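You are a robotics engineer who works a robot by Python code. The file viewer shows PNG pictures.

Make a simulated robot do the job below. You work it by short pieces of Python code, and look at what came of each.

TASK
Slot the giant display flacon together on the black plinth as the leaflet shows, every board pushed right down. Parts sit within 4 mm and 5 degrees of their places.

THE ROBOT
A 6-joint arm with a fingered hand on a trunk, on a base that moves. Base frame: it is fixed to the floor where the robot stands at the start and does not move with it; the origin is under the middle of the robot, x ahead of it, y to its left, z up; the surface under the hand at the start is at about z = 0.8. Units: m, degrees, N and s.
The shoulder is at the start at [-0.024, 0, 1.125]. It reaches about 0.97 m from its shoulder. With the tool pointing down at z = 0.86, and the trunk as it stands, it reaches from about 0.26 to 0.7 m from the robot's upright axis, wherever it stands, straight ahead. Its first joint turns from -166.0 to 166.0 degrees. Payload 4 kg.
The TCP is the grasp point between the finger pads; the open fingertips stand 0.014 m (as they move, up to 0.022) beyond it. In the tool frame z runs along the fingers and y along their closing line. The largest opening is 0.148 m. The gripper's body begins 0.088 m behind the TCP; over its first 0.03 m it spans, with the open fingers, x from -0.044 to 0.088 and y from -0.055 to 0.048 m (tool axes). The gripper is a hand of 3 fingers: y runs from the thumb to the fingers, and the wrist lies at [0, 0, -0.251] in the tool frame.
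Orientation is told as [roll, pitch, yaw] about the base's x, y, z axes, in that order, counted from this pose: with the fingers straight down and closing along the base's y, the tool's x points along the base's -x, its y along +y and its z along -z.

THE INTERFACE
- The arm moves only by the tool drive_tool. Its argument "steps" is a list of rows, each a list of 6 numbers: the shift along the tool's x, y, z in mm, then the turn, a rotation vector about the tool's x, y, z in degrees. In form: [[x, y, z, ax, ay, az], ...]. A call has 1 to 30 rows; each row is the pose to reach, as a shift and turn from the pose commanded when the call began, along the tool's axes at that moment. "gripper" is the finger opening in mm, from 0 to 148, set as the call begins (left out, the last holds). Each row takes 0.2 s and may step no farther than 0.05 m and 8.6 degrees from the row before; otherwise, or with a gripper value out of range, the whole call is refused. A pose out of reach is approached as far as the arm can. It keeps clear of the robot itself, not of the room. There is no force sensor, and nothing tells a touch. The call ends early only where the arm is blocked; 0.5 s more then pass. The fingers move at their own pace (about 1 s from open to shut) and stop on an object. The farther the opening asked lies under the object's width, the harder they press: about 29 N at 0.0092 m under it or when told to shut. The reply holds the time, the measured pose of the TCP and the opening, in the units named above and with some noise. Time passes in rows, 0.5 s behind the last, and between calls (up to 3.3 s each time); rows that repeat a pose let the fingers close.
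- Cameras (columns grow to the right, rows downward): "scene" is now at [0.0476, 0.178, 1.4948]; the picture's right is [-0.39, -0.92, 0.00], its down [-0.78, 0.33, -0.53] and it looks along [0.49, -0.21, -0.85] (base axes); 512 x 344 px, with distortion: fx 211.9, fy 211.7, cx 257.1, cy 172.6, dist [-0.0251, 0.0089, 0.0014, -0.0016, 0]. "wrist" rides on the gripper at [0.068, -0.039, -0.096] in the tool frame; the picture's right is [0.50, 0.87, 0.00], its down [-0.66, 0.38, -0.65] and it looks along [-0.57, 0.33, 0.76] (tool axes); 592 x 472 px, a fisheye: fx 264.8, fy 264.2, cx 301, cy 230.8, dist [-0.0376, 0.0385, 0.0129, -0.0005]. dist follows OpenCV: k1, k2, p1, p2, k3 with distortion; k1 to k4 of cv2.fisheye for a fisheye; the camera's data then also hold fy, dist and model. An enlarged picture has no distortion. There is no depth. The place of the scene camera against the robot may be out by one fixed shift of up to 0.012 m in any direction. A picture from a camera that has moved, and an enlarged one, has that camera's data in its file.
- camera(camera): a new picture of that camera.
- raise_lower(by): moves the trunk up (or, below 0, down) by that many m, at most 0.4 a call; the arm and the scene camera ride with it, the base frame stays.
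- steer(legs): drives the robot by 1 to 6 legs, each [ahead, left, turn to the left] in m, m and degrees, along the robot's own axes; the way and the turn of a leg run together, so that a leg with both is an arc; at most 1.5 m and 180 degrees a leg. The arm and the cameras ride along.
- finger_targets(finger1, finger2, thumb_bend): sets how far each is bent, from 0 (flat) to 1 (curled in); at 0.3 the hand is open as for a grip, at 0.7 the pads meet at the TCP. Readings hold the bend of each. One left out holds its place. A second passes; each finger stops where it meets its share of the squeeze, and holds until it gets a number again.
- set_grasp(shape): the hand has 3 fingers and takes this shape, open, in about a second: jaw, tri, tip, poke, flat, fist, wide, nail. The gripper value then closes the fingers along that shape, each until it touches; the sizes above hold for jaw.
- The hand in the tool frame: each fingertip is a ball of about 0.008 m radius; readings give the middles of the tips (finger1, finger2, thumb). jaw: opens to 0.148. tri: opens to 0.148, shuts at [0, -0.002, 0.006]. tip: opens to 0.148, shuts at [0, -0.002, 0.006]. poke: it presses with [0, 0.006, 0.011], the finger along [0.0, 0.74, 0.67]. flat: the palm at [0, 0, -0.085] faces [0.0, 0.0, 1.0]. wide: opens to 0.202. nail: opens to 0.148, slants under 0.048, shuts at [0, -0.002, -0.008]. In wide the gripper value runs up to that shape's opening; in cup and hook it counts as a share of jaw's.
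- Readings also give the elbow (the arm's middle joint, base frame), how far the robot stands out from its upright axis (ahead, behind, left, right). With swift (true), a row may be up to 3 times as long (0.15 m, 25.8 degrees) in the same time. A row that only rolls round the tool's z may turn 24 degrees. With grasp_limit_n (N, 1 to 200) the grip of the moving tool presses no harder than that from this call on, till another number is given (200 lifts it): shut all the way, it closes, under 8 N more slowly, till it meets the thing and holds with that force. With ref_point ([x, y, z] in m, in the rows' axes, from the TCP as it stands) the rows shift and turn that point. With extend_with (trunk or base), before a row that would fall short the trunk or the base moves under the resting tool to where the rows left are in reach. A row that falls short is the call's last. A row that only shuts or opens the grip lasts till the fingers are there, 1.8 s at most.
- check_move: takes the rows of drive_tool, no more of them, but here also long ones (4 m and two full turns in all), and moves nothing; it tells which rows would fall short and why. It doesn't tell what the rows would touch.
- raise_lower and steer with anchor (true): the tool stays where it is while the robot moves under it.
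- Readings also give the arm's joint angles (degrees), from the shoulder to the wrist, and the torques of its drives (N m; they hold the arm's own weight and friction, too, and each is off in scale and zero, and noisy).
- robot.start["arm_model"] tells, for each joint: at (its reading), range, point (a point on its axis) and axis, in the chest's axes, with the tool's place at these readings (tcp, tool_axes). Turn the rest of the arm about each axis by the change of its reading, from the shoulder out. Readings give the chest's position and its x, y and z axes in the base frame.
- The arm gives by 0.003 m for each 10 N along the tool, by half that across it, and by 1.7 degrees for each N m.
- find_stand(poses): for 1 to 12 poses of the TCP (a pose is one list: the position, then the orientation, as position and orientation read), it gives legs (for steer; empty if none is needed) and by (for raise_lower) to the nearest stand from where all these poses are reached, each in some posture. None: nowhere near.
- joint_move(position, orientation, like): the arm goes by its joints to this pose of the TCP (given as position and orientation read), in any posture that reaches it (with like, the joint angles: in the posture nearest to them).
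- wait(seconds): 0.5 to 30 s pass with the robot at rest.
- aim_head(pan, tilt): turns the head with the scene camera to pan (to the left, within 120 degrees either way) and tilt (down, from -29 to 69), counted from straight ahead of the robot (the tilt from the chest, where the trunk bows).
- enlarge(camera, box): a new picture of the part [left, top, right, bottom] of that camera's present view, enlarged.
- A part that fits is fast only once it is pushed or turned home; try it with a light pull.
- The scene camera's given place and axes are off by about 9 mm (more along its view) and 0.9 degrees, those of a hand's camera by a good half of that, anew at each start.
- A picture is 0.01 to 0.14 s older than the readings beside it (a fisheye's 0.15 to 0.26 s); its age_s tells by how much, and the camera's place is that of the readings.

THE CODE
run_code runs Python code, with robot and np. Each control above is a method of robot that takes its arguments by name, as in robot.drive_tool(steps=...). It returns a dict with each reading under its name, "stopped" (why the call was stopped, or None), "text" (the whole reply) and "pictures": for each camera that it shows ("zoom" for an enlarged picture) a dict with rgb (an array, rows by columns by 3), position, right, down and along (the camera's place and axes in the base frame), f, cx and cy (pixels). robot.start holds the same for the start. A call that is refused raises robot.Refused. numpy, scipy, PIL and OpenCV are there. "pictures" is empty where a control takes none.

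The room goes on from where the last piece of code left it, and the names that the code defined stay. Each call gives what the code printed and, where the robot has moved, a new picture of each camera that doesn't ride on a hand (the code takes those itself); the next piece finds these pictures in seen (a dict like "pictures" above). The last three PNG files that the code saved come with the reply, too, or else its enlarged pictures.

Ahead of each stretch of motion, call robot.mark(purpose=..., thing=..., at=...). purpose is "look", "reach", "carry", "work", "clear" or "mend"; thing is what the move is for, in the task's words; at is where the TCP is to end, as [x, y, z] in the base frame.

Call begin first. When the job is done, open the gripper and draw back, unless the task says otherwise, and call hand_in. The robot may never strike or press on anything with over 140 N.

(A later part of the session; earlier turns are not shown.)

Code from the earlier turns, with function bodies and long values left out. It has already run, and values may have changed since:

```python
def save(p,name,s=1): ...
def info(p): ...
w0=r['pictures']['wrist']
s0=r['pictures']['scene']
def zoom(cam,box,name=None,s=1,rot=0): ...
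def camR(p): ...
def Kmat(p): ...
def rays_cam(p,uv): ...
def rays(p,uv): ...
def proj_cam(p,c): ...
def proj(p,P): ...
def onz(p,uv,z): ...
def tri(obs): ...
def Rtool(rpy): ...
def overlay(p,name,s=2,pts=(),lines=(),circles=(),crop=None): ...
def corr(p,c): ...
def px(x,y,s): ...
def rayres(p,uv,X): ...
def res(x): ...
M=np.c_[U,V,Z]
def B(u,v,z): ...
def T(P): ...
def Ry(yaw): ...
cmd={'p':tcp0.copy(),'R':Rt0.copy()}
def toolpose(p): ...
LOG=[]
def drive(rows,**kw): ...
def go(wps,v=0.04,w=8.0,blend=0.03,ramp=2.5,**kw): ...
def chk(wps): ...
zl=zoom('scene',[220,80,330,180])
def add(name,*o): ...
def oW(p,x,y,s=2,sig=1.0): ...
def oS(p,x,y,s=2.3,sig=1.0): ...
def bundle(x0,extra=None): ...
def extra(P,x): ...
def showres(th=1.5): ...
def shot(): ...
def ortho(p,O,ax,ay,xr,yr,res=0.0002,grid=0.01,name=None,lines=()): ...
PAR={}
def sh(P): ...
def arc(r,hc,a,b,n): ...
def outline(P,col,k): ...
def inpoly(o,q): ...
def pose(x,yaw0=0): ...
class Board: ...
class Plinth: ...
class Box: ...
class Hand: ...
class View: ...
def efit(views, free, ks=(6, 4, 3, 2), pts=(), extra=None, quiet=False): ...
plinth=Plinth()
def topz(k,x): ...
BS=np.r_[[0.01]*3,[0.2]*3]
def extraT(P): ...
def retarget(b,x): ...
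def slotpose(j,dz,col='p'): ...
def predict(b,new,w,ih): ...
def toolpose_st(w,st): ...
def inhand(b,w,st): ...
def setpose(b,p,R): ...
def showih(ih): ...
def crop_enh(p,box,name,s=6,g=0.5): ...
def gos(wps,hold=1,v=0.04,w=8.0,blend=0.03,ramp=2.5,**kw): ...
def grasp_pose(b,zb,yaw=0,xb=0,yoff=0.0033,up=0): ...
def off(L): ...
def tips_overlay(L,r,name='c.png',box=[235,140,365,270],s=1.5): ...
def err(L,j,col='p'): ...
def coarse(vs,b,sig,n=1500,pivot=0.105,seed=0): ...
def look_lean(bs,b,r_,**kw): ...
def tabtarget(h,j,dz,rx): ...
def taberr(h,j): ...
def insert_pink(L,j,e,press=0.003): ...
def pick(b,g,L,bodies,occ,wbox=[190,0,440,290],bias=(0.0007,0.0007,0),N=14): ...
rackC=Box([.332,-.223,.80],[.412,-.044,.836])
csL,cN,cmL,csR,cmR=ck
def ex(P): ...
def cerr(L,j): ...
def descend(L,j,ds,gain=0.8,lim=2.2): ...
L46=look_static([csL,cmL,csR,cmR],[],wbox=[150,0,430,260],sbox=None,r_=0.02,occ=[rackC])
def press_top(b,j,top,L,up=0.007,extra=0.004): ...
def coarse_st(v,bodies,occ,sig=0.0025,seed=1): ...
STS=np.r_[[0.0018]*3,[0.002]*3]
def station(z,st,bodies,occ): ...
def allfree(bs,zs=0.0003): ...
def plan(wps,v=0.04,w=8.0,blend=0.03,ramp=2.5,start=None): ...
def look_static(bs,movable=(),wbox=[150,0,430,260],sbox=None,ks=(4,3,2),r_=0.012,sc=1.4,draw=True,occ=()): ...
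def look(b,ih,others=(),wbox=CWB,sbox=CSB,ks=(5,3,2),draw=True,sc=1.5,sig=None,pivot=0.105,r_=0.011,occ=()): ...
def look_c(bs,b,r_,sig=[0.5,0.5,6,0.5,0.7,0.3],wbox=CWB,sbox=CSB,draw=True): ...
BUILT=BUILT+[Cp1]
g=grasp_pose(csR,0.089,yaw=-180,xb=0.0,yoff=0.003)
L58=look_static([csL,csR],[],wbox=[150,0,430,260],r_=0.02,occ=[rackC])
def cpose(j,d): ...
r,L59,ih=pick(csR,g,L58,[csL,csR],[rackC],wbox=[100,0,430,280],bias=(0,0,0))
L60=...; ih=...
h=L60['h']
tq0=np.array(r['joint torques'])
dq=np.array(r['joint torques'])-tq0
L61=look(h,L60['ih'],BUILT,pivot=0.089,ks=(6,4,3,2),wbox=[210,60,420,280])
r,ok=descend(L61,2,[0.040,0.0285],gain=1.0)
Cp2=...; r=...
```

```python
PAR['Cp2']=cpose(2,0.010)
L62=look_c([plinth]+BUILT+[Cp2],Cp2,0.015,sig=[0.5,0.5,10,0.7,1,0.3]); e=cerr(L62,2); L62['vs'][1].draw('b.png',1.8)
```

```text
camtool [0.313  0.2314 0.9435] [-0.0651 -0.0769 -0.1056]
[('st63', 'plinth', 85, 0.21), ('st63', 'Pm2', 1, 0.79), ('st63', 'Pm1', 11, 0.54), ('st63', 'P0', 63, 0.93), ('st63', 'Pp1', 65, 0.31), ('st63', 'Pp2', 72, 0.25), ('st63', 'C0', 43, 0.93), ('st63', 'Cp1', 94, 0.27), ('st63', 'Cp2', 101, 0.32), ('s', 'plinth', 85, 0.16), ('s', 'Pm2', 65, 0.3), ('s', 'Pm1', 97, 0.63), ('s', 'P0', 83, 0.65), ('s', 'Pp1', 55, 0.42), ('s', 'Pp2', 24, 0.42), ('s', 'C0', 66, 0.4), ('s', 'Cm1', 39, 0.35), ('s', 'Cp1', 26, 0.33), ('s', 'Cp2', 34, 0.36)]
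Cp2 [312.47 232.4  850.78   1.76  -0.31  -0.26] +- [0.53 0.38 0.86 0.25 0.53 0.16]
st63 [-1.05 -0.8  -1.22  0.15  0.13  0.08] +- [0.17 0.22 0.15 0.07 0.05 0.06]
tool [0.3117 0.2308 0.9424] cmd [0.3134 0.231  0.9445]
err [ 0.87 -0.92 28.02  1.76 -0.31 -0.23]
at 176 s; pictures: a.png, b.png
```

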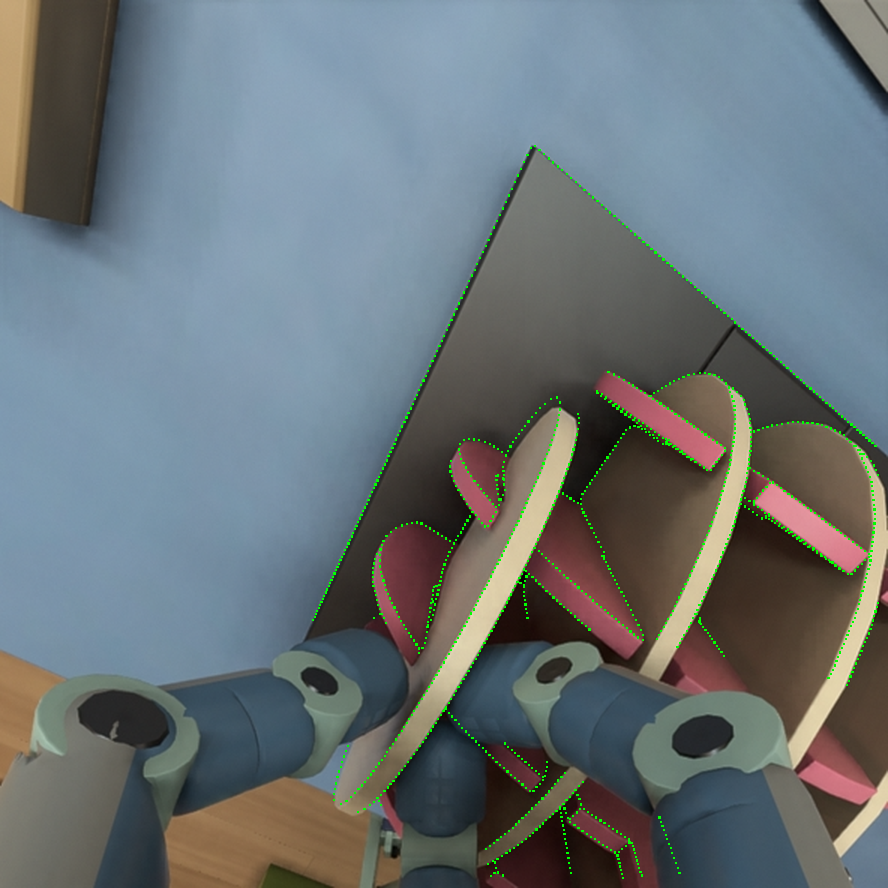

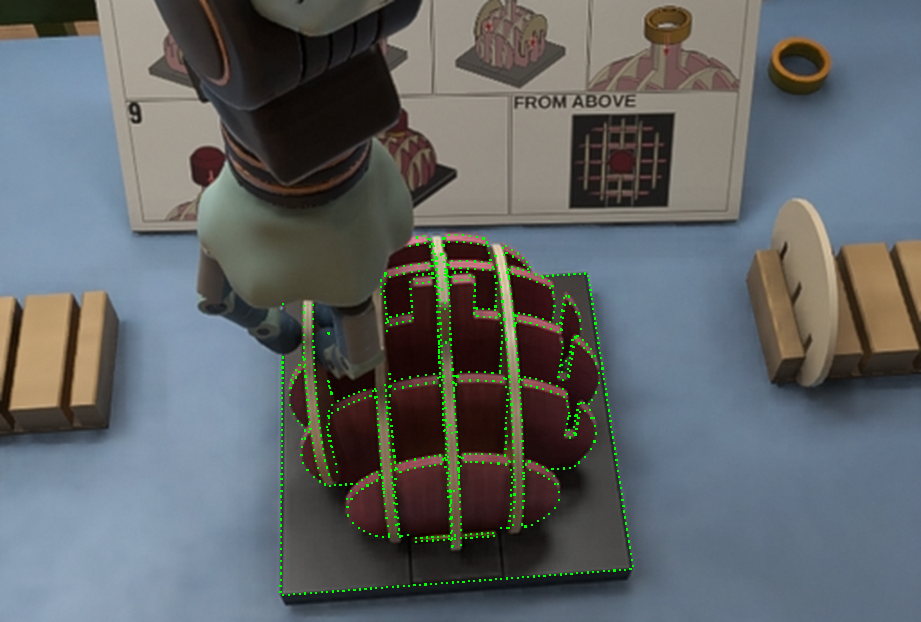

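```python
r=drive([[0]*6],gripper=17.5); print(r['fingertips'])
PAR['Cp2']=cpose(2,0.010)
L62=look_c([plinth]+BUILT+[Cp2],Cp2,0.017,sig=[0.5,0.5,10,0.7,1,0.3]); e=cerr(L62,2)
```

```text
t 176.8 stopped None pos [0.3119 0.2301 0.9445] cmd [0.3134 0.231  0.9445] ori [-3.0, 0.9, 161.1] w 0.0181 q [-15.9, 14.7, 0.0, 123.7, -0.1, 31.8, 124.7] tq [-0.26, -13.54, 0.51, -4.86, 0.03, -0.09, 0.03]
[[0.0135, 0.0079, 0.0055], [-0.0166, 0.0106, 0.0062], [-0.0005, -0.0172, 0.0058]]
camtool [0.3128 0.2312 0.9432] [-0.076  -0.0552 -0.1108]
[('st64', 'plinth', 84, 0.12), ('st64', 'Pm2', 7, 0.14), ('st64', 'Pm1', 12, 0.25), ('st64', 'P0', 74, 1.06), ('st64', 'Pp1', 65, 0.47), ('st64', 'Pp2', 73, 0.3), ('st64', 'C0', 42, 0.59), ('st64', 'Cp1', 93, 0.3), ('st64', 'Cp2', 82, 0.18), ('s', 'plinth', 86, 0.16), ('s', 'Pm2', 65, 0.41), ('s', 'Pm1', 96, 0.4), ('s', 'P0', 84, 0.64), ('s', 'Pp1', 62, 0.43), ('s', 'Pp2', 25, 0.3), ('s', 'C0', 65, 0.39), ('s', 'Cm1', 39, 0.38), ('s', 'Cp1', 26, 0.34), ('s', 'Cp2', 28, 0.28)]
Cp2 [311.36 233.58 823.75  -0.21   0.07   0.03] +- [0.39 0.23 0.98 0.17 0.5  0.16]
st64 [-0.61 -0.35 -1.02  0.01  0.23  0.07] +- [0.17 0.21 0.14 0.06 0.05 0.05]
tool [0.3118 0.2308 0.9425] cmd [0.3134 0.231  0.9445]
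err [-0.24  0.27  0.99 -0.21  0.07  0.07]
at 177 s; pictures: scene, a.png
```

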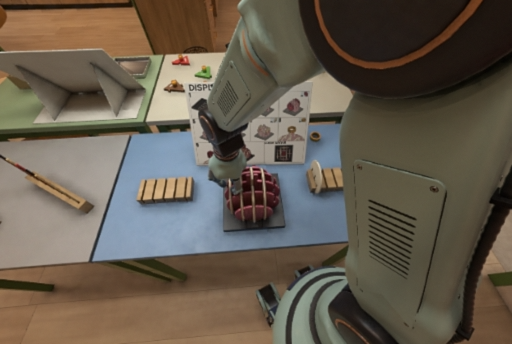

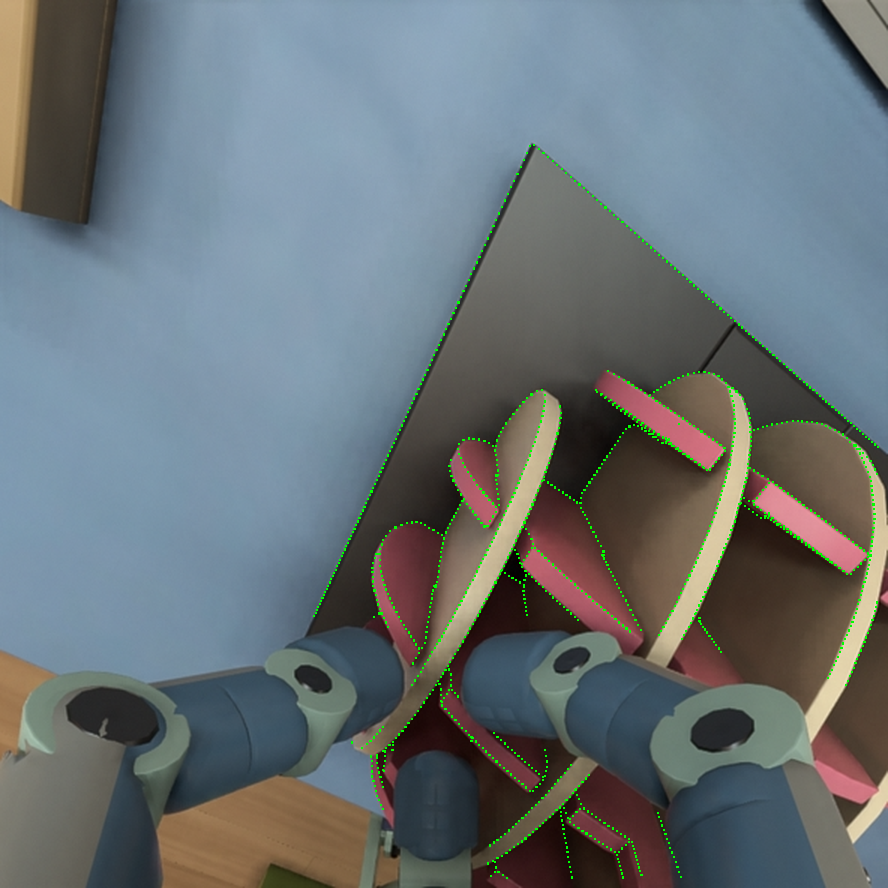

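```python
def press_top(b,j,top,L,up=0.007,extra=0.004,fy=0.0072):
    c=cmd['p'].copy(); Rc=cmd['R'].copy(); tq0=np.array(LOG[-1]['joint torques']); tp,tR=toolpose_st(L['w'],L['st'])
    f=T(tp+tR@[0,fy,0.0055]); x=cpose(j,0); d=np.array([0,x[1]-f[1],x[2]+top+0.0075-extra-f[2]]); print('press shift',d)
    robot.mark(purpose='work',thing='cream board, push right down',at=(c+M@d).tolist())
    wp=[(c+M@[0,0.15*d[1],up],Rc),(c+M@[0,d[1],up],Rc),(c+M@d,Rc)] if up>0 else [(c+M@[0,d[1],up],Rc),(c+M@d,Rc)]
    r=gos(wp,hold=0,v=0.006,blend=0.004,ramp=1.2); print(np.array(r['joint torques'])-tq0,r['fingertips'])
    return r
r=press_top(Cp2,2,0.0967,L62,up=-0.002,extra=0.003,fy=0.0088)
PAR['Cp2']=cpose(2,0.0005)
L65=look_c([plinth]+BUILT+[Cp2],Cp2,0.017,sig=[0.5,0.5,1,0.5,0.5,0.3],draw=False); e=cerr(L65,2)
if e[2]<0.0015:
    efit(L65['vs'],{**allfree(BUILT+[Cp2]),L65['st']:(0,STS)},ks=(4,3,2),quiet=True); BUILT=BUILT+[Cp2]
    g=grasp_pose(csL,0.090,yaw=0,xb=0.0,yoff=0.003)
    c=cmd['p'].copy(); Rc=cmd['R'].copy()
    wp=[(c+M@[0,0.006,0.04],Rc),(B(.318,.215,1.03),Ry(-155)),(B(.345,.08,1.025),Ry(-75)),(B(.372,-.045,0.975),Ry(-8)),(g[0]+M@[0.003,0.002,0.030],g[1])]
    rows=plan(wp,v=0.04,w=8.3,blend=0.025,ramp=2.5); print(len(rows)); print(robot.check_move(steps=rows[:30].tolist())['text'])
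    if len(rows)<=29:
        robot.mark(purpose='reach',thing='small cream board',at=g[0].tolist())
        r=drive(np.vstack([rows,rows[-1:]]),gripper=24)
        L66=look_static([csL],[],wbox=[150,0,430,260],r_=0.02,occ=[rackC])
```

```text
press shift [ 0.      0.011  -0.0126]
t 178.3 stopped None pos [0.3127 0.2415 0.9344] cmd [0.3134 0.242  0.932 ] ori [-2.9, 0.8, 161.0] w 0.0176 q [-17.2, 16.6, 0.0, 122.8, -0.7, 31.0, 126.5] tq [0.01, -10.67, 0.47, -3.25, -0.14, -0.32, 0.04]
[ 0.27  2.87 -0.04  1.61 -0.17 -0.23  0.01] [[0.0143, 0.0077, 0.0048], [-0.0137, 0.0072, 0.0049], [-0.0005, -0.0172, 0.0058]]
camtool [0.3133 0.2418 0.9354] [-0.2377 -0.0212 -0.176 ]
[('st65', 'plinth', 80, 0.26), ('st65', 'Pm1', 20, 0.65), ('st65', 'P0', 72, 0.97), ('st65', 'Pp1', 48, 0.39), ('st65', 'Pp2', 75, 0.23), ('st65', 'C0', 6, 0.52), ('st65', 'Cp1', 89, 0.39), ('st65', 'Cp2', 64, 0.2), ('s', 'plinth', 86, 0.14), ('s', 'Pm2', 65, 0.39), ('s', 'Pm1', 93, 0.38), ('s', 'P0', 85, 0.6), ('s', 'Pp1', 61, 0.5), ('s', 'Pp2', 30, 0.42), ('s', 'C0', 65, 0.41), ('s', 'Cm1', 38, 0.37), ('s', 'Cp1', 38, 0.41), ('s', 'Cp2', 21, 0.18)]
Cp2 [311.41 233.46 822.92   0.06   0.06  -0.07] +- [0.37 0.22 1.04 0.19 0.49 0.21]
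st65 [-1.86 -0.42 -2.26  0.11  0.21  0.09] +- [0.18 0.23 0.14 0.07 0.06 0.06]
tool [0.3112 0.2414 0.9333] cmd [0.3134 0.242  0.932 ]
err [-0.19  0.14  0.17  0.06  0.06 -0.03]
25
every row is in reach
fingertips at the last pose, as now bent (base frame): [[0.325, -0.163, 0.928], [0.352, -0.173, 0.928], [0.331, -0.191, 0.927]]
t 183.7 stopped None pos [ 0.3731 -0.0594  0.9313] cmd [ 0.3746 -0.0574  0.9331] ori [0.1, 0.1, -18.6] w 0.0236 q [26.8, 16.5, 0.0, 124.2, 6.5, 32.9, -103.4] tq [0.74, -14.18, 0.75, -4.64, -0.02, -0.05, 0.04]
camtool [ 0.3741 -0.0608  0.9329] [ 0.2065  0.2154 -0.069 ]
[('st66', 'csL', 74, 0.37)]
st66 [-3.85  2.1   0.06  0.04  0.05 -0.01] +- [0.53 0.38 0.98 0.1  0.11 0.11]
tool [ 0.3702 -0.0587  0.9329] cmd [ 0.3746 -0.0574  0.9331]
at 184 s; pictures: scene, a.png
```

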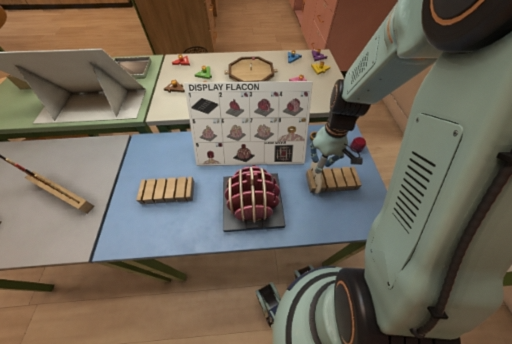

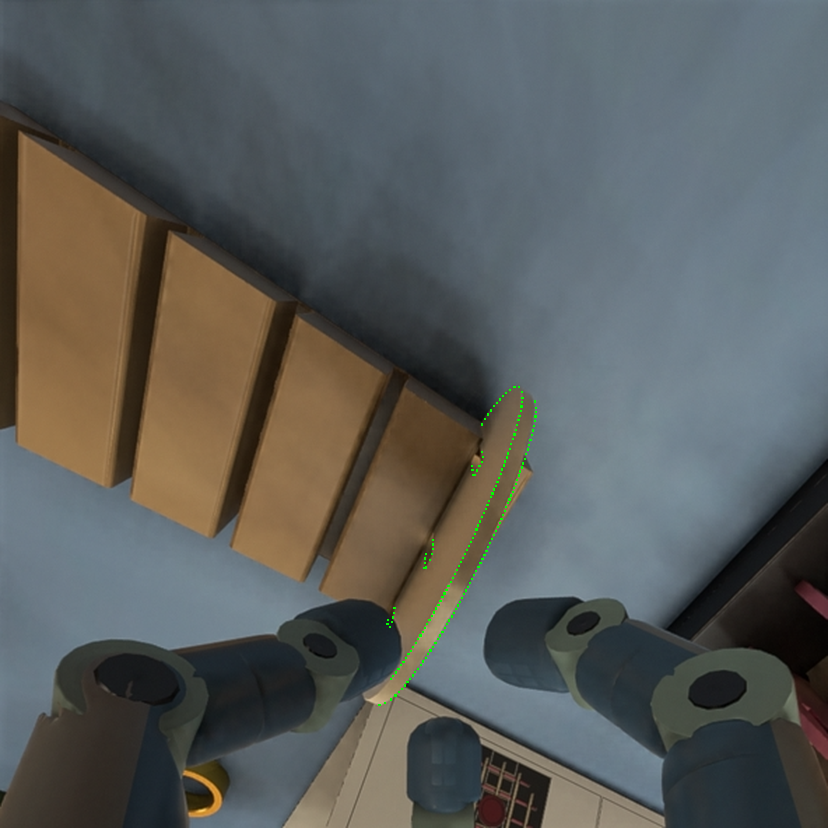

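```python
o=off(L66)+M@[-0.0005,-0.0005,0]
r=gos([(g[0]+o+g[1]@[0,0.001,-0.014],g[1]),(g[0]+o,g[1])],hold=0,v=0.015,blend=0.01,ramp=2)
r=drive([[0]*6],gripper=0,grasp_limit_n=14); print(r['fingertips'],r['bend'])
L67=look_static([csL],[],wbox=[150,0,430,280],r_=0.011,occ=[rackC],draw=False); ih=inhand(csL,L67['w'],L67['st']); showih(ih)
if 0.002<r['gripper_width']<0.007 and abs(ih[0][0])<0.004:
    robot.mark(purpose='carry',thing='small cream board',at=B(.312,.1,.945).tolist())
    c=T(cmd['p'])
    r=gos([(B(c[0],c[1],0.985),Ry(0)),(B(.328,.045,1.042),Ry(0)),(B(.3135,.0965,1.037),Ry(0))],hold=2,v=0.035,w=7.5,blend=0.03,ramp=3)
    print(r['fingertips'],r['bend'])
    hb=Board('hb','c',2,0,np.zeros(6))
    L68=look(hb,ih,BUILT,sig=[1,1,2,4,1,2],pivot=0.089,wbox=[200,50,430,280]); e=cerr(L68,-2)
else: tips_overlay(L67,r)
```

```text
t 184.7 stopped None pos [ 0.3748 -0.0608  0.9045] cmd [ 0.3754 -0.0587  0.9034] ori [0.0, 0.1, -18.7] w 0.0236 q [26.5, 20.5, 0.0, 124.5, 7.1, 28.5, -103.9] tq [1.32, -15.07, 0.47, -3.58, 0.09, -0.11, -0.04]
t 186.0 stopped None pos [ 0.3746 -0.0608  0.9046] cmd [ 0.3754 -0.0587  0.9034] ori [0.0, 0.1, -18.7] w 0.0032 q [26.5, 20.5, 0.0, 124.6, 7.1, 28.5, -103.9] tq [1.32, -14.4, 0.67, -4.19, -0.04, -0.02, 0.03]
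[[0.0065, 0.0053, 0.0055], [-0.0056, 0.005, 0.0051], [-0.0003, -0.0107, 0.0055]] [0.7, 0.7, 0.68]
camtool [ 0.3748 -0.0606  0.9032] [ 0.0032  0.2728 -0.0498]
[('st67', 'csL', 74, 0.45)]
st67 [-2.62  1.57  0.51 -0.04  0.03  0.05] +- [0.49 0.37 0.93 0.11 0.11 0.11]
tool [ 0.3721 -0.059   0.9037] cmd [ 0.3754 -0.0587  0.9034]
in hand [ 0.  -3.2 96.6] [ 0.12 -0.29  0.  ]
t 188.8 stopped None pos [0.3098 0.0948 1.0363] cmd [0.3135 0.0965 1.037 ] ori [0.0, 0.1, -18.9] w 0.0032 q [1.6, -2.5, 0.0, 127.8, 0.4, 47.3, -73.0] tq [0.88, -8.88, 0.51, -6.12, 0.1, -0.03, 0.02]
[[0.0048, 0.0047, 0.0054], [-0.0044, 0.0037, 0.0053], [-0.0003, -0.0107, 0.0055]] [0.71, 0.71, 0.68]
camtool [0.3101 0.095  1.0371] [ 0.1793  0.2693 -0.0984]
[('st68', 'plinth', 112, 0.32), ('st68', 'h68', 155, 0.25), ('st68', 'Pm2', 62, 0.56), ('st68', 'Pm1', 105, 0.21), ('st68', 'P0', 63, 0.89), ('st68', 'Pp1', 33, 0.26), ('st68', 'Pp2', 4, 0.53), ('st68', 'C0', 91, 0.3), ('st68', 'Cm1', 80, 0.64), ('st68', 'Cp1', 60, 0.27), ('st68', 'Cp2', 27, 0.23), ('s', 'plinth', 84, 0.19), ('s', 'h68', 45, 0.55), ('s', 'Pm2', 67, 0.39), ('s', 'Pm1', 96, 0.42), ('s', 'P0', 93, 0.71), ('s', 'Pp1', 68, 0.44), ('s', 'Pp2', 40, 0.46), ('s', 'C0', 64, 0.5), ('s', 'Cm1', 39, 0.36), ('s', 'Cp1', 39, 0.34), ('s', 'Cp2', 35, 0.24)]
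h68 [308.19  97.62 942.56   2.72   0.21  -0.54] +- [0.48 0.14 0.5  0.1  0.72 0.11]
st68 [-1.86  2.3   0.1  -0.23  0.04 -0.08] +- [0.23 0.25 0.17 0.05 0.05 0.05]
in hand [-0.5  1.1 94.4] [ 2.87 -0.13 -0.35]
tool [0.3083 0.0968 1.037 ] cmd [0.3135 0.0965 1.037 ]
err [ -3.33   0.31 119.8    2.72   0.21  -0.5 ]
at 189 s; pictures: scene, a.png
```

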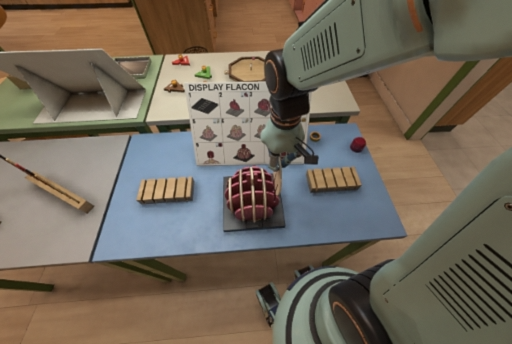

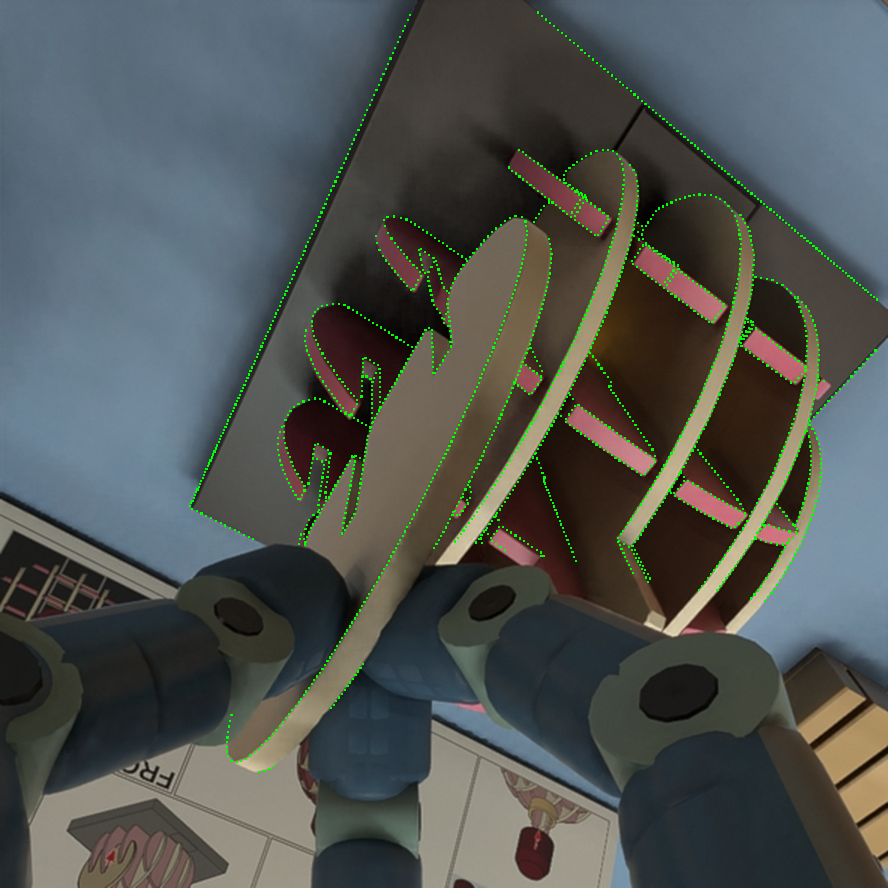

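```python
h=L68['h']
efit(L68['vs'],{**allfree(BUILT),h.name:(None,BS),L68['st']:(0,STS)},ks=(3,2),quiet=True); cerr(L68,-2); L68['ih']=inhand(h,L68['w'],L68['st'])
tq0=np.array(r['joint torques']); bias=np.array([-0.0008,0.0003,0,0,0,0])
r=gos([retarget(h,cpose(-2,0.111)+bias),retarget(h,cpose(-2,0.088)+bias)],hold=0,v=0.007,w=0.8,blend=0.002,ramp=1.5); dq=np.array(r['joint torques'])-tq0; print(dq)
if dq[1]<2.2:
    r=gos([(cmd['p']+[0,0,-0.027],cmd['R'])],hold=1,v=0.012,ramp=1.5); print(np.array(r['joint torques'])-tq0)
L69=look(h,L68['ih'],BUILT,pivot=0.089,ks=(6,4,3,2),wbox=[210,60,420,280]); e=cerr(L69,-2)
```

```text
err [ -2.83  -0.08 118.79   2.87  -0.02  -0.48]
t 191.0 stopped None pos [0.3161 0.0997 1.0058] cmd [0.3156 0.1017 1.0061] ori [-3.1, 0.1, -18.5] w 0.0034 q [-1.1, 2.3, 0.0, 128.2, -4.3, 43.1, -67.4] tq [0.55, -10.26, 0.55, -4.91, 0.05, -0.04, -0.03]
[-0.33 -1.38  0.04  1.21 -0.05 -0.01 -0.05]
t 192.2 stopped None pos [0.3154 0.1012 0.9776] cmd [0.3156 0.1017 0.9791] ori [-3.1, 0.2, -18.5] w 0.0034 q [-1.0, 5.4, 0.0, 130.0, -4.7, 38.2, -66.8] tq [0.44, -11.02, 0.62, -4.75, -0.02, -0.06, 0.04]
[-0.44 -2.14  0.11  1.37 -0.12 -0.03  0.02]
camtool [0.3129 0.0989 0.9779] [-0.1446  0.2652 -0.2098]
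[('st69', 'plinth', 75, 0.1), ('st69', 'h69', 151, 0.24), ('st69', 'Pm2', 85, 0.47), ('st69', 'Pm1', 110, 0.22), ('st69', 'P0', 57, 0.54), ('st69', 'Pp1', 53, 0.29), ('st69', 'Pp2', 22, 0.29), ('st69', 'C0', 82, 0.42), ('st69', 'Cm1', 119, 0.22), ('st69', 'Cp1', 11, 0.61), ('s', 'plinth', 88, 0.16), ('s', 'h69', 34, 0.49), ('s', 'Pm2', 65, 0.32), ('s', 'Pm1', 90, 0.39), ('s', 'P0', 81, 0.41), ('s', 'Pp1', 50, 0.42), ('s', 'Pp2', 36, 0.37), ('s', 'C0', 63, 0.45), ('s', 'Cm1', 36, 0.35), ('s', 'Cp1', 42, 0.49), ('s', 'Cp2', 34, 0.32)]
h69 [312.82  96.94 883.55  -0.1    0.48  -0.23] +- [0.49 0.12 0.4  0.09 0.73 0.1 ]
st69 [ 0.25  1.64  0.56  0.09  0.13 -0.07] +- [0.15 0.15 0.1  0.04 0.04 0.04]
in hand [-0.4  1.3 94.9] [ 2.9   0.12 -0.43]
tool [0.313  0.1006 0.9783] cmd [0.3156 0.1017 0.9791]
err [ 1.31 -0.37 60.79 -0.1   0.48 -0.19]
at 192 s; pictures: scene, a.png
```

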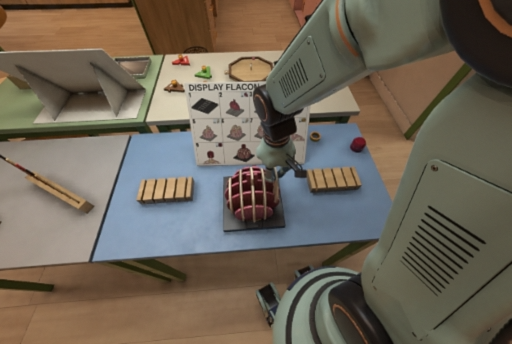

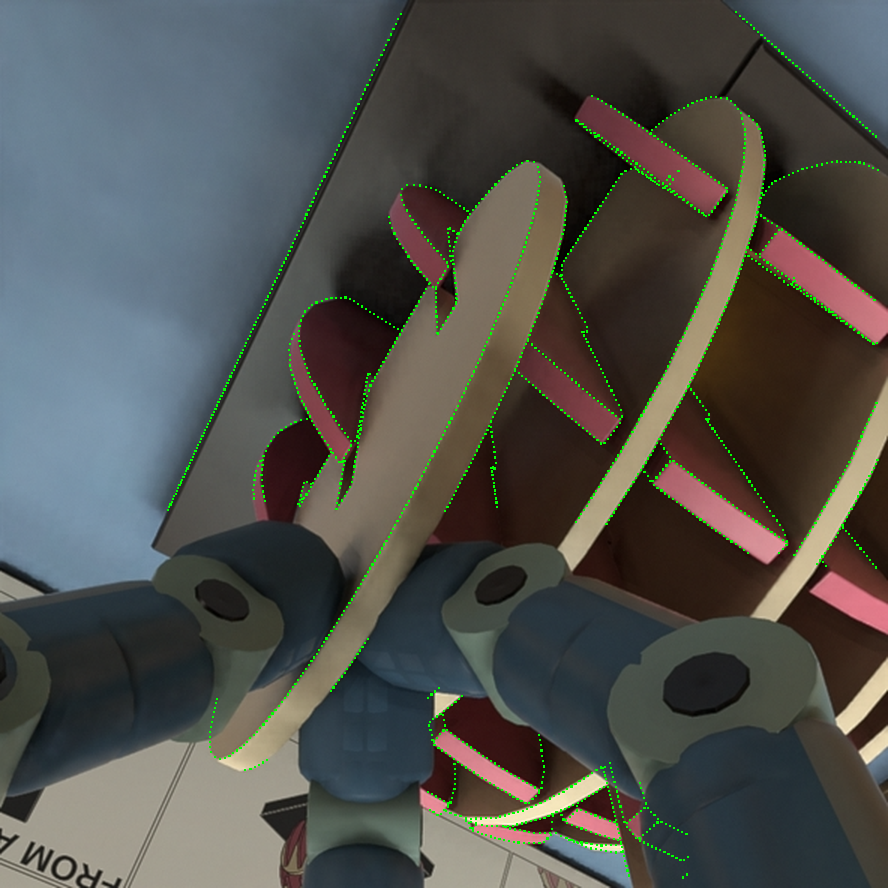

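```python
r,ok=descend(L69,-2,[0.040,0.0275],gain=0.9)
if ok:
    r=drive([[0]*6],gripper=17.5); print(r['fingertips'])
    Cm2=Board('Cm2','c',2,0,cpose(-2,0.008))
    L70=look_c([plinth]+BUILT+[Cm2],Cm2,0.017,draw=False,sig=[0.5,0.5,10,0.7,1,0.3]); e=cerr(L70,-2)
    if e[2]<0.006:
        r=press_top(Cm2,-2,0.0967,L70,up=-0.001,extra=0.003,fy=0.0085)
        PAR['Cm2']=cpose(-2,0.0005)
        L71=look_c([plinth]+BUILT+[Cm2],Cm2,0.017,sig=[0.5,0.5,1,0.5,0.5,0.3]); cerr(L71,-2)
    else: L70['vs'][0].draw('a.png',1.5)
else:
    L70=look(L69['h'],L69['ih'],BUILT,pivot=0.089,sig=[1,1,3,1,1,1]); cerr(L70,-2)
zrc=zoom('scene',[300,118,380,165],'b.png',2.3); print(info(zrc))
```

```text
t 193.2 stopped None pos [0.3139 0.1021 0.9579] cmd [0.3144 0.102  0.9583] ori [-3.1, 0.1, -18.5] w 0.0034 q [-1.2, 8.0, 0.0, 131.0, -5.2, 34.7, -66.1] tq [0.76, -11.53, 0.52, -4.04, 0.02, -0.08, -0.02]
[ 0.32 -0.51 -0.1   0.71  0.04 -0.02 -0.06] [[0.0048, 0.0047, 0.0054], [-0.0044, 0.0037, 0.0053], [-0.0003, -0.0107, 0.0055]]
t 194.1 stopped None pos [0.3148 0.1011 0.945 ] cmd [0.3144 0.102  0.9458] ori [-3.1, 0.1, -18.5] w 0.0034 q [-1.3, 9.7, 0.0, 131.4, -5.5, 32.5, -65.6] tq [0.01, -12.18, 0.55, -3.88, 0.14, -0.09, 0.03]
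[-0.43 -1.16 -0.07  0.87  0.16 -0.03 -0.01] [[0.0048, 0.0047, 0.0054], [-0.0044, 0.0037, 0.0053], [-0.0003, -0.0107, 0.0055]]
t 195.1 stopped None pos [0.3147 0.1012 0.9448] cmd [0.3144 0.102  0.9458] ori [-3.1, 0.1, -18.5] w 0.0182 q [-1.3, 9.7, 0.0, 131.5, -5.5, 32.5, -65.6] tq [0.49, -11.96, 0.31, -4.15, 0.08, 0.0, 0.0]
[[0.015, 0.008, 0.0064], [-0.0148, 0.0097, 0.0055], [-0.0006, -0.0172, 0.0069]]
camtool [0.3132 0.1008 0.945 ] [-0.1438  0.2784 -0.327 ]
[('st70', 'plinth', 87, 0.36), ('st70', 'Pm2', 73, 0.59), ('st70', 'Pm1', 70, 0.35), ('st70', 'P0', 80, 0.32), ('st70', 'Pp1', 20, 0.55), ('st70', 'Pp2', 7, 0.48), ('st70', 'C0', 50, 0.55), ('st70', 'Cm1', 95, 0.41), ('st70', 'Cm2', 78, 0.2), ('s', 'plinth', 88, 0.17), ('s', 'Pm2', 66, 0.35), ('s', 'Pm1', 90, 0.48), ('s', 'P0', 81, 0.49), ('s', 'Pp1', 55, 0.46), ('s', 'Pp2', 31, 0.34), ('s', 'C0', 63, 0.49), ('s', 'Cm1', 29, 0.53), ('s', 'Cp1', 42, 0.42), ('s', 'Cp2', 34, 0.27), ('s', 'Cm2', 29, 0.16)]
Cm2 [311.9   97.   823.56  -0.04   0.13   0.06] +- [0.42 0.25 0.82 0.16 0.51 0.2 ]
st70 [-1.05  0.51 -0.51  0.14  0.09 -0.03] +- [0.18 0.2  0.12 0.06 0.06 0.06]
tool [0.312  0.1015 0.9444] cmd [0.3144 0.102  0.9458]
err [ 0.39 -0.32  0.8  -0.04  0.13  0.1 ]
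press shift [ 0.     -0.0124 -0.0146]
t 196.8 stopped None pos [0.3146 0.0894 0.9343] cmd [0.3144 0.0896 0.9313] ori [-2.8, -0.1, -18.4] w 0.019 q [0.8, 10.7, 0.0, 132.7, -5.2, 29.8, -67.8] tq [0.9, -8.44, 0.63, -1.0, -0.03, 0.53, 0.01]
[ 0.41  3.52  0.32  3.15 -0.11  0.53  0.01] [[0.0144, 0.0082, 0.0058], [-0.0148, 0.0087, 0.005], [-0.0006, -0.0172, 0.0069]]
camtool [0.3143 0.088  0.9341] [ 0.0901 -0.0273 -0.2696]
[('st71', 'plinth', 80, 0.48), ('st71', 'Pm2', 77, 0.62), ('st71', 'Pm1', 59, 0.54), ('st71', 'P0', 61, 0.32), ('st71', 'Pp1', 23, 0.29), ('st71', 'C0', 11, 0.54), ('st71', 'Cm1', 90, 0.48), ('st71', 'Cm2', 63, 0.22), ('s', 'plinth', 90, 0.17), ('s', 'Pm2', 65, 0.31), ('s', 'Pm1', 90, 0.43), ('s', 'P0', 81, 0.42), ('s', 'Pp1', 53, 0.48), ('s', 'Pp2', 36, 0.4), ('s', 'C0', 61, 0.48), ('s', 'Cm1', 39, 0.32), ('s', 'Cp1', 42, 0.5), ('s', 'Cp2', 35, 0.29), ('s', 'Cm2', 21, 0.36)]
Cm2 [312.01  97.24 823.52   0.17   0.19   0.19] +- [0.36 0.24 1.   0.21 0.48 0.22]
st71 [-2.21  1.7  -0.11 -0.09  0.07  0.01] +- [0.19 0.22 0.13 0.07 0.06 0.07]
tool [0.312  0.0895 0.9339] cmd [0.3144 0.0896 0.9313]
err [ 0.49 -0.08  0.76  0.17  0.19  0.23]
{'position': array([0.0474, 0.1781, 1.4948]), 'right': array([-0.3916, -0.9201,  0.    ]), 'down': array([-0.7811,  0.3325, -0.5285]), 'along': array([ 0.4862, -0.207 , -0.849 ]), 'f': 1331.7, 'cx': -270.3, 'cy': 370.6, 'age_s': 0.025}
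at 197 s; pictures: scene, a.png, b.png
```

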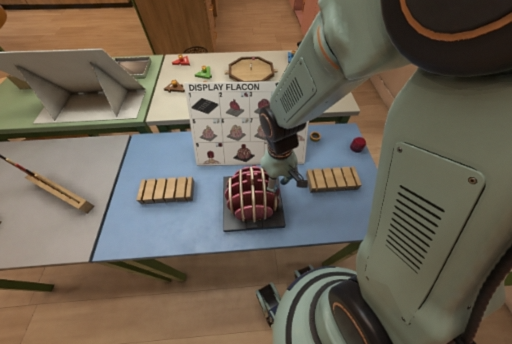

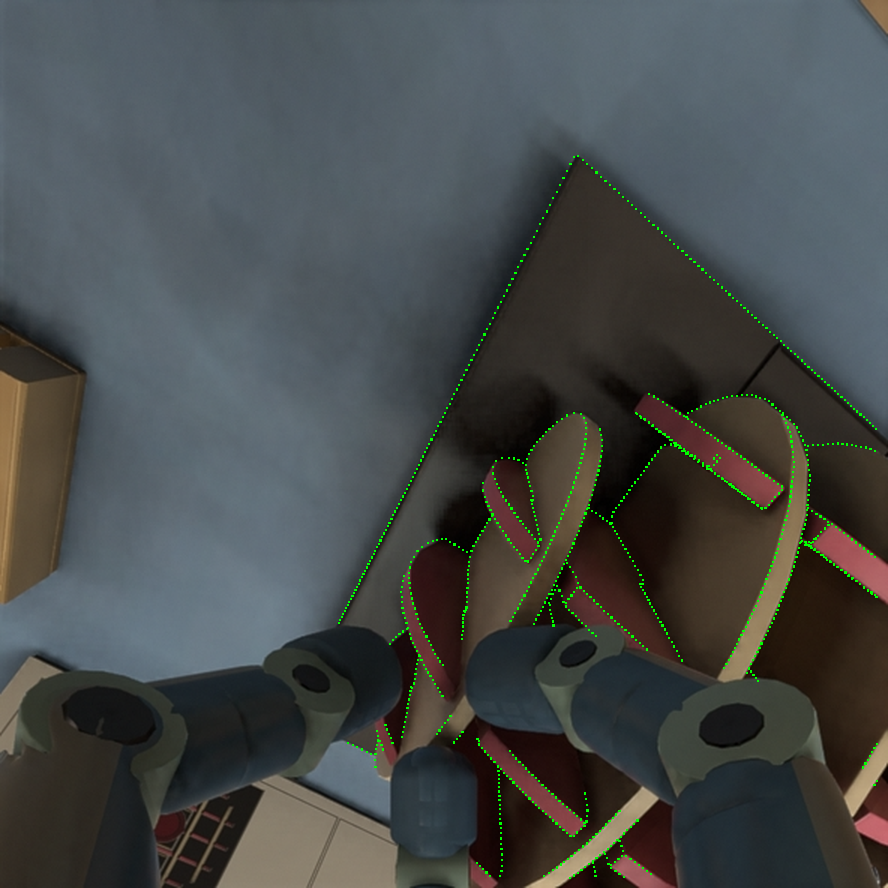

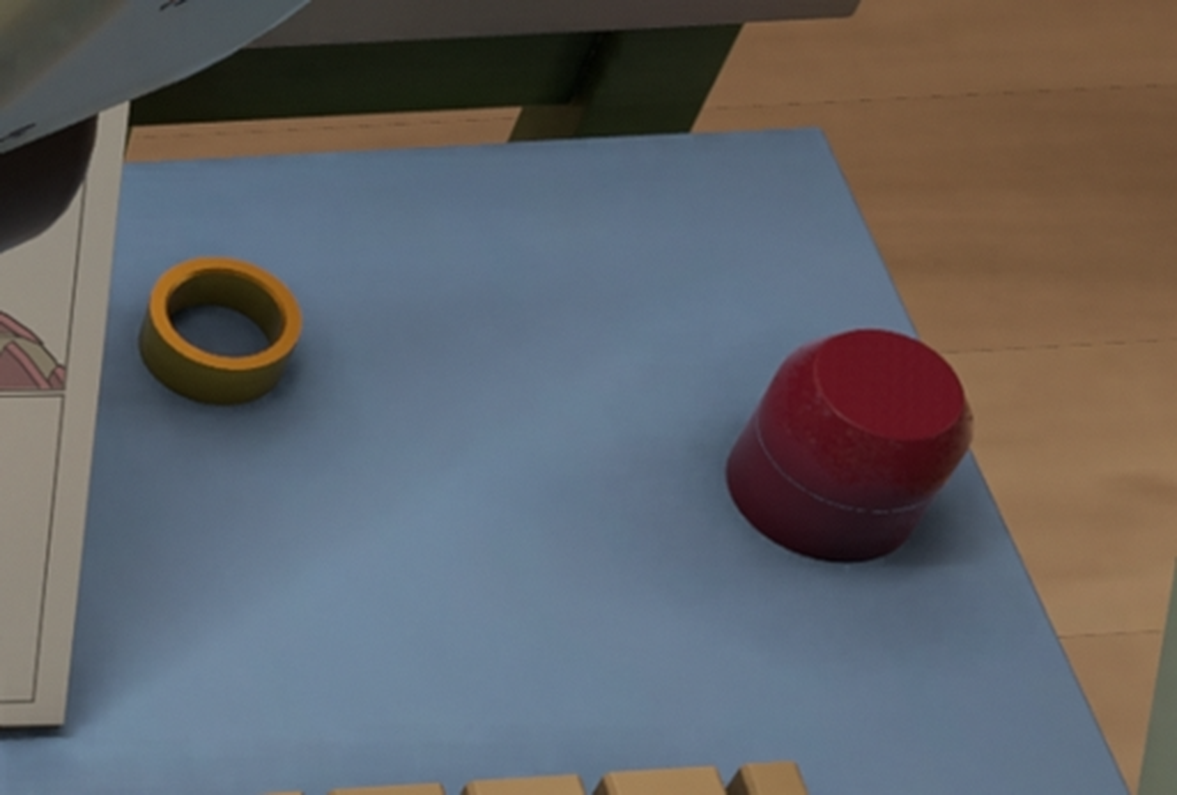

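```python
BUILT=BUILT+[Cm2]
efit(L71['vs'],{**allfree(BUILT),L71['st']:(0,STS)},ks=(4,3,2))
cz=corr(zrc,PAR['CS']); ZT=0.801
for h_ in (0.014,0.016,0.018):
    P_=T(onz(cz,[px(149,305,2.3),px(302,322,2.3),px(220,257,2.3),px(230,369,2.3),px(166,307,2.3),px(286,319,2.3)],ZT+h_)); print(h_,P_[:,:2].round(4).tolist())
print('ring bottom near',T(onz(cz,px(222,404,2.3),ZT)),'leaflet corner',T(onz(cz,px(66,724,2.3),ZT)))
print('cap bottom',T(onz(cz,[px(727,475,2.3),px(842,559,2.3)],ZT)))
for h_ in (0.04,0.05,0.055): print(h_,T(onz(cz,[px(814,372,2.3),px(966,400,2.3),px(870,329,2.3),px(905,440,2.3)],ZT+h_))[:,:2].round(4).tolist())
c46=L46['vs'][0].cam(PAR)
print('ring top tri',[(T(x),e) for x,e in [tri([(cz,px(226,313,2.3)),(c46,px(322,854,1.5))])]])
```

```text
[('st71', 'plinth', 81, 0.33), ('st71', 'Pm2', 76, 0.35), ('st71', 'Pm1', 57, 0.25), ('st71', 'P0', 61, 0.38), ('st71', 'Pp1', 23, 0.31), ('st71', 'C0', 10, 0.26), ('st71', 'Cm1', 92, 0.3), ('st71', 'Cm2', 62, 0.2), ('s', 'plinth', 90, 0.17), ('s', 'Pm2', 64, 0.41), ('s', 'Pm1', 90, 0.45), ('s', 'P0', 84, 0.42), ('s', 'Pp1', 55, 0.49), ('s', 'Pp2', 37, 0.37), ('s', 'C0', 61, 0.47), ('s', 'Cm1', 39, 0.31), ('s', 'Cp1', 42, 0.44), ('s', 'Cp2', 35, 0.27), ('s', 'Cm2', 21, 0.29)]
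Pm2 [243.64 165.46 822.87  -0.04  -0.     0.23] +- [0.21 0.27 0.27 0.15 0.11 0.16]
Pm1 [277.83 165.07 822.78  -0.09   0.02   0.34] +- [0.29 0.23 0.28 0.18 0.11 0.18]
P0 [311.83 165.07 822.76   0.01   0.04   0.25] +- [0.37 0.24 0.27 0.19 0.1  0.21]
Pp1 [345.56 165.16 822.76   0.2   -0.01   0.12] +- [0.44 0.28 0.29 0.28 0.11 0.28]
Pp2 [379.56 165.24 822.78   0.22  -0.    -0.03] +- [0.45 0.4  0.3  0.37 0.11 0.33]
C0 [311.62 165.17 822.97   0.05   0.05  -0.06] +- [0.35 0.43 0.51 0.23 0.2  0.22]
Cm1 [311.87 131.75 823.15   0.46   0.02  -0.06] +- [0.2  0.3  0.48 0.16 0.21 0.17]
Cp1 [311.58 199.27 824.14  -0.05  -0.     0.  ] +- [0.69 0.51 6.93 0.31 0.23 0.26]
Cp2 [311.59 233.33 822.8   -0.1    0.    -0.08] +- [0.69 0.5  6.35 0.41 0.23 0.3 ]
Cm2 [312.15  97.18 823.     0.19   0.04   0.17] +- [0.29 0.23 1.02 0.21 0.22 0.2 ]
st71 [-2.23  1.27 -0.28 -0.01  0.05  0.08] +- [0.33 0.33 0.33 0.09 0.09 0.07]
0.014 [[0.5979, -0.0998], [0.5881, -0.1432], [0.6153, -0.125], [0.5718, -0.118], [0.5968, -0.1047], [0.5896, -0.1388]]
0.016 [[0.5962, -0.099], [0.5864, -0.1422], [0.6134, -0.1241], [0.5701, -0.1171], [0.595, -0.1038], [0.5879, -0.1378]]
0.018 [[0.5944, -0.0982], [0.5846, -0.1413], [0.6116, -0.1232], [0.5684, -0.1162], [0.5932, -0.103], [0.5861, -0.1369]]
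ring bottom near [[ 0.5706 -0.1188  0.801 ]] leaflet corner [[ 0.461  -0.0504  0.801 ]]
cap bottom [[ 0.5336 -0.2585  0.801 ]
 [ 0.5012 -0.2815  0.801 ]]
0.04 [[0.5367, -0.2688], [0.5237, -0.3076], [0.5512, -0.2899], [0.5108, -0.2857]]
0.05 [[0.5283, -0.2619], [0.5155, -0.3], [0.5426, -0.2826], [0.5029, -0.2785]]
0.055 [[0.5242, -0.2584], [0.5114, -0.2963], [0.5383, -0.279], [0.4989, -0.2749]]
ring top tri [(array([ 0.5929, -0.1216,  0.8143]), [np.float64(0.7), np.float64(0.7)])]
at 197 s; pictures: none, as the robot has not moved
```

```python
am=robot.start['arm_model']; ch=np.array(robot.start['chest position']); CA=np.array(robot.start['chest axes']).T
wp_=ch+CA@np.array(am['point'][5]); wa=CA@np.array(am['axis'][5]); print('wrist',T(wp_),T(wa))
c0=corr(s0,PAR['CS']); d=rays(c0,px(352,195,2))[0]
A_=np.c_[d,-wa]; t_,*_=np.linalg.lstsq(A_,wp_-c0['position'],rcond=None); print('disc offset along axis',t_[1],'miss',np.linalg.norm(A_@t_-(wp_-c0['position'])))
zl2=zoom('scene',[285,70,345,170],'a.png',2.3)
# leaflet plane from points seen by both cameras
b0=View(w0,'w','st0',[]).cam(PAR); czl=corr(zl,PAR['CS'])
pl=[tri([(czl,px(312,171,1)),(b0,px(62,339,2))])[0],tri([(czl,px(217,92,1)),(b0,px(98,530,2))])[0],onz(cz,px(66,724,2.3),ZT+0.003)[0],onz(b0,px(508,486,2),ZT+0.003)[0]]
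pl=np.array(pl); print(T(pl)); n_=np.linalg.svd(pl-pl.mean(0))[2][2]; print('normal',T(n_),(pl-pl.mean(0))@n_)
def onplane(c,uv):
    d=rays(c,uv)[0]; return c['position']+d*((pl.mean(0)-c['position'])@n_)/(d@n_)
s46=corr(robot.camera(camera='scene')['pictures']['scene'],PAR['CS'])
print('top right',T(onplane(s46,[311.8,82.5])),'edge',T(onplane(cz,px(130,101,2.3))),T(onplane(cz,px(100,400,2.3))))
print('edge from wrist',T(onplane(b0,px(148,163,2))),T(onplane(b0,px(0,290,2))))
```

```text
wrist [0.2543 0.2342 1.3036] [-0.7093  0.7049 -0.0001]
disc offset along axis 0.03610849701647813 miss 0.007927716025144933
[[ 0.5304  0.007   0.9256]
 [ 0.5768  0.1059  0.9973]
 [ 0.459  -0.0494  0.804 ]
 [ 0.479   0.3687  0.804 ]]
normal [-0.8679  0.042   0.495 ] [ 0.0004 -0.0003 -0.0002  0.    ]
top right [ 0.6058 -0.0533  1.0621] edge [ 0.5426 -0.0529  0.9513] [ 0.5045 -0.0515  0.8844]
edge from wrist [ 0.4592 -0.0493  0.8047] [ 0.5291 -0.052   0.9275]
at 197 s; pictures: a.png
```

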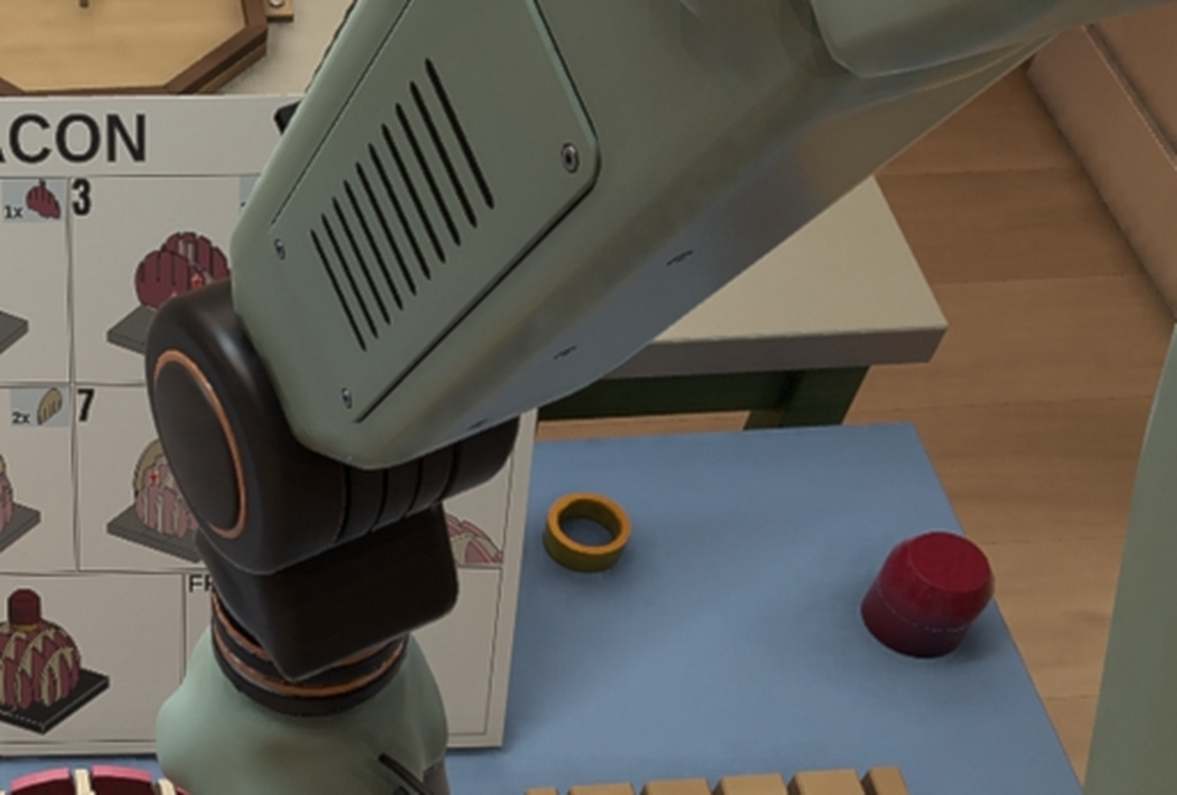

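```python
for k,v in dict(rRo=22.2,rRi=17.3,rH=15.5,cR=26,cRt=20,cH=48,cH1=38,cHs=20,cRi=17.5).items(): PAR[k]=np.array([v/1000])
class Rev:
    yaw0=0
    def __init__(s,name,kind,x=None):
        s.name,s.kind=name,kind; s.sil=np.zeros((0,2))
        if x is not None: PAR[name]=np.array(x,float)
    def pose(s,P): return pose(np.r_[P[s.name][:5],0])
    def prof(s,P):
        g=lambda k:P[k][0]
        if s.kind=='ring': return np.array([(g('rRi'),0),(g('rRo'),0),(g('rRo'),g('rH')),(g('rRi'),g('rH'))])
        return np.array([(-0.001,0),(g('cR'),0),(g('cR'),g('cH1')),(g('cRt'),g('cH')),(-0.001,g('cH'))])
    def circ(s,P): pr=s.prof(P); return pr if s.kind=='ring' else pr[1:4]
    def segs(s,P):
        t=np.linspace(0,2*np.pi,37); A=[];Bq=[]
        for r_,z in s.circ(P):
            q=np.c_[r_*np.cos(t),r_*np.sin(t),np.full(37,z)]; A.append(q[:-1]); Bq.append(q[1:])
        pr=s.prof(P)
        for i,a in s.sil:
            i=int(i); A.append([[pr[i,0]*np.cos(a),pr[i,0]*np.sin(a),pr[i,1]]]); Bq.append([[pr[i+1,0]*np.cos(a),pr[i+1,0]*np.sin(a),pr[i+1,1]]])
        p,R=s.pose(P); return np.vstack(A)@R.T+p,np.vstack(Bq)@R.T+p
    def setsil(s,P,cam):
        p,R=s.pose(P); c=R.T@(cam-p); pr=s.prof(P); out=[]
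        for i in ([1] if s.kind=='ring' else [1,2]):
            (r0,z0),(r1,z1)=pr[i],pr[i+1]; rr=r0+(r1-r0)*(c[2]-z0)/(z1-z0); q=rr/np.hypot(c[0],c[1])
            if abs(q)<1: a0=np.arctan2(c[1],c[0]); out+=[(i,a0+np.arccos(q)),(i,a0-np.arccos(q))]
        s.sil=np.array(out).reshape(-1,2)
    def cand(s,P,cam): return np.ones(len(s.segs(P)[0]),bool)
    def hides(s,P,cam,X):
        p,R=s.pose(P); c=R.T@(cam-p); Xl=(X-p)@R; d=c-Xl; L=np.linalg.norm(d,axis=1); d/=L[:,None]; pr=s.prof(P); cen=pr.mean(0); pr=pr+np.sign(cen-pr)*0.0003
        t0=np.maximum(0.001,-(Xl*d).sum(1)-0.06); h=np.zeros(len(X),bool); near=np.linalg.norm(Xl-(Xl*d).sum(1)[:,None]*d,axis=1)<0.06
        if near.any():
            for t in np.arange(0,0.12,0.0015):
                q=Xl[near]+d[near]*(t0[near]+t)[:,None]; h[near]|=inpoly(pr,np.c_[np.hypot(q[:,0],q[:,1]),q[:,2]])
        return h
def rview(p,kind,st,name,rk,others=(),occ=()):
    b=Rev(name,rk); v=View(p,kind,st,[b]+list(others),occ); b.setsil(PAR,v.cam(PAR)['position']); return v
PAR['ring']=np.array([.592,-.121,.801,0,0,0]); PAR['cap']=np.array([.522,-.281,.801,0,0,0])
UP=np.r_[0.005,0.005,0.0005,1e-4,1e-4,1e-4]
vr=[rview(zrc,'s',None,'ring','ring'),rview(L46['vs'][0].p,'w',L46['st'],'ring','ring',occ=L46['vs'][0].occ)]
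efit(vr[:1],{'ring':(None,UP),'rRo':(None,0.002),'rRi':(None,0.002),'rH':(None,0.002)},ks=(4,3,2))
vc=[rview(zrc,'s',None,'cap','cap')]
efit(vc,{'cap':(None,UP),'cR':(None,0.003),'cRt':(None,0.003),'cH':(None,0.005),'cH1':(None,0.005)},ks=(8,6,4,3,2))
View(zrc,'s',None,[vr[0].bodies[0],vc[0].bodies[0]]).draw('a.png',2.3)
```

```text
[('s', 'ring', 108, 0.15)]
ring [ 591.61 -120.86  801.     -0.     -0.      0.  ] +- [0.56 0.31 0.5  0.01 0.01 0.01]
rRo [21.9] +- [0.18]
rRi [17.27] +- [0.22]
rH [15.64] +- [0.47]
[('s', 'cap', 87, 0.18)]
cap [ 525.91 -283.91  801.05   -0.      0.      0.  ] +- [0.56 0.5  0.5  0.01 0.01 0.01]
cR [26.65] +- [0.24]
cRt [20.26] +- [0.21]
cH [45.59] +- [0.56]
cH1 [35.32] +- [1.11]
at 197 s; pictures: a.png
```

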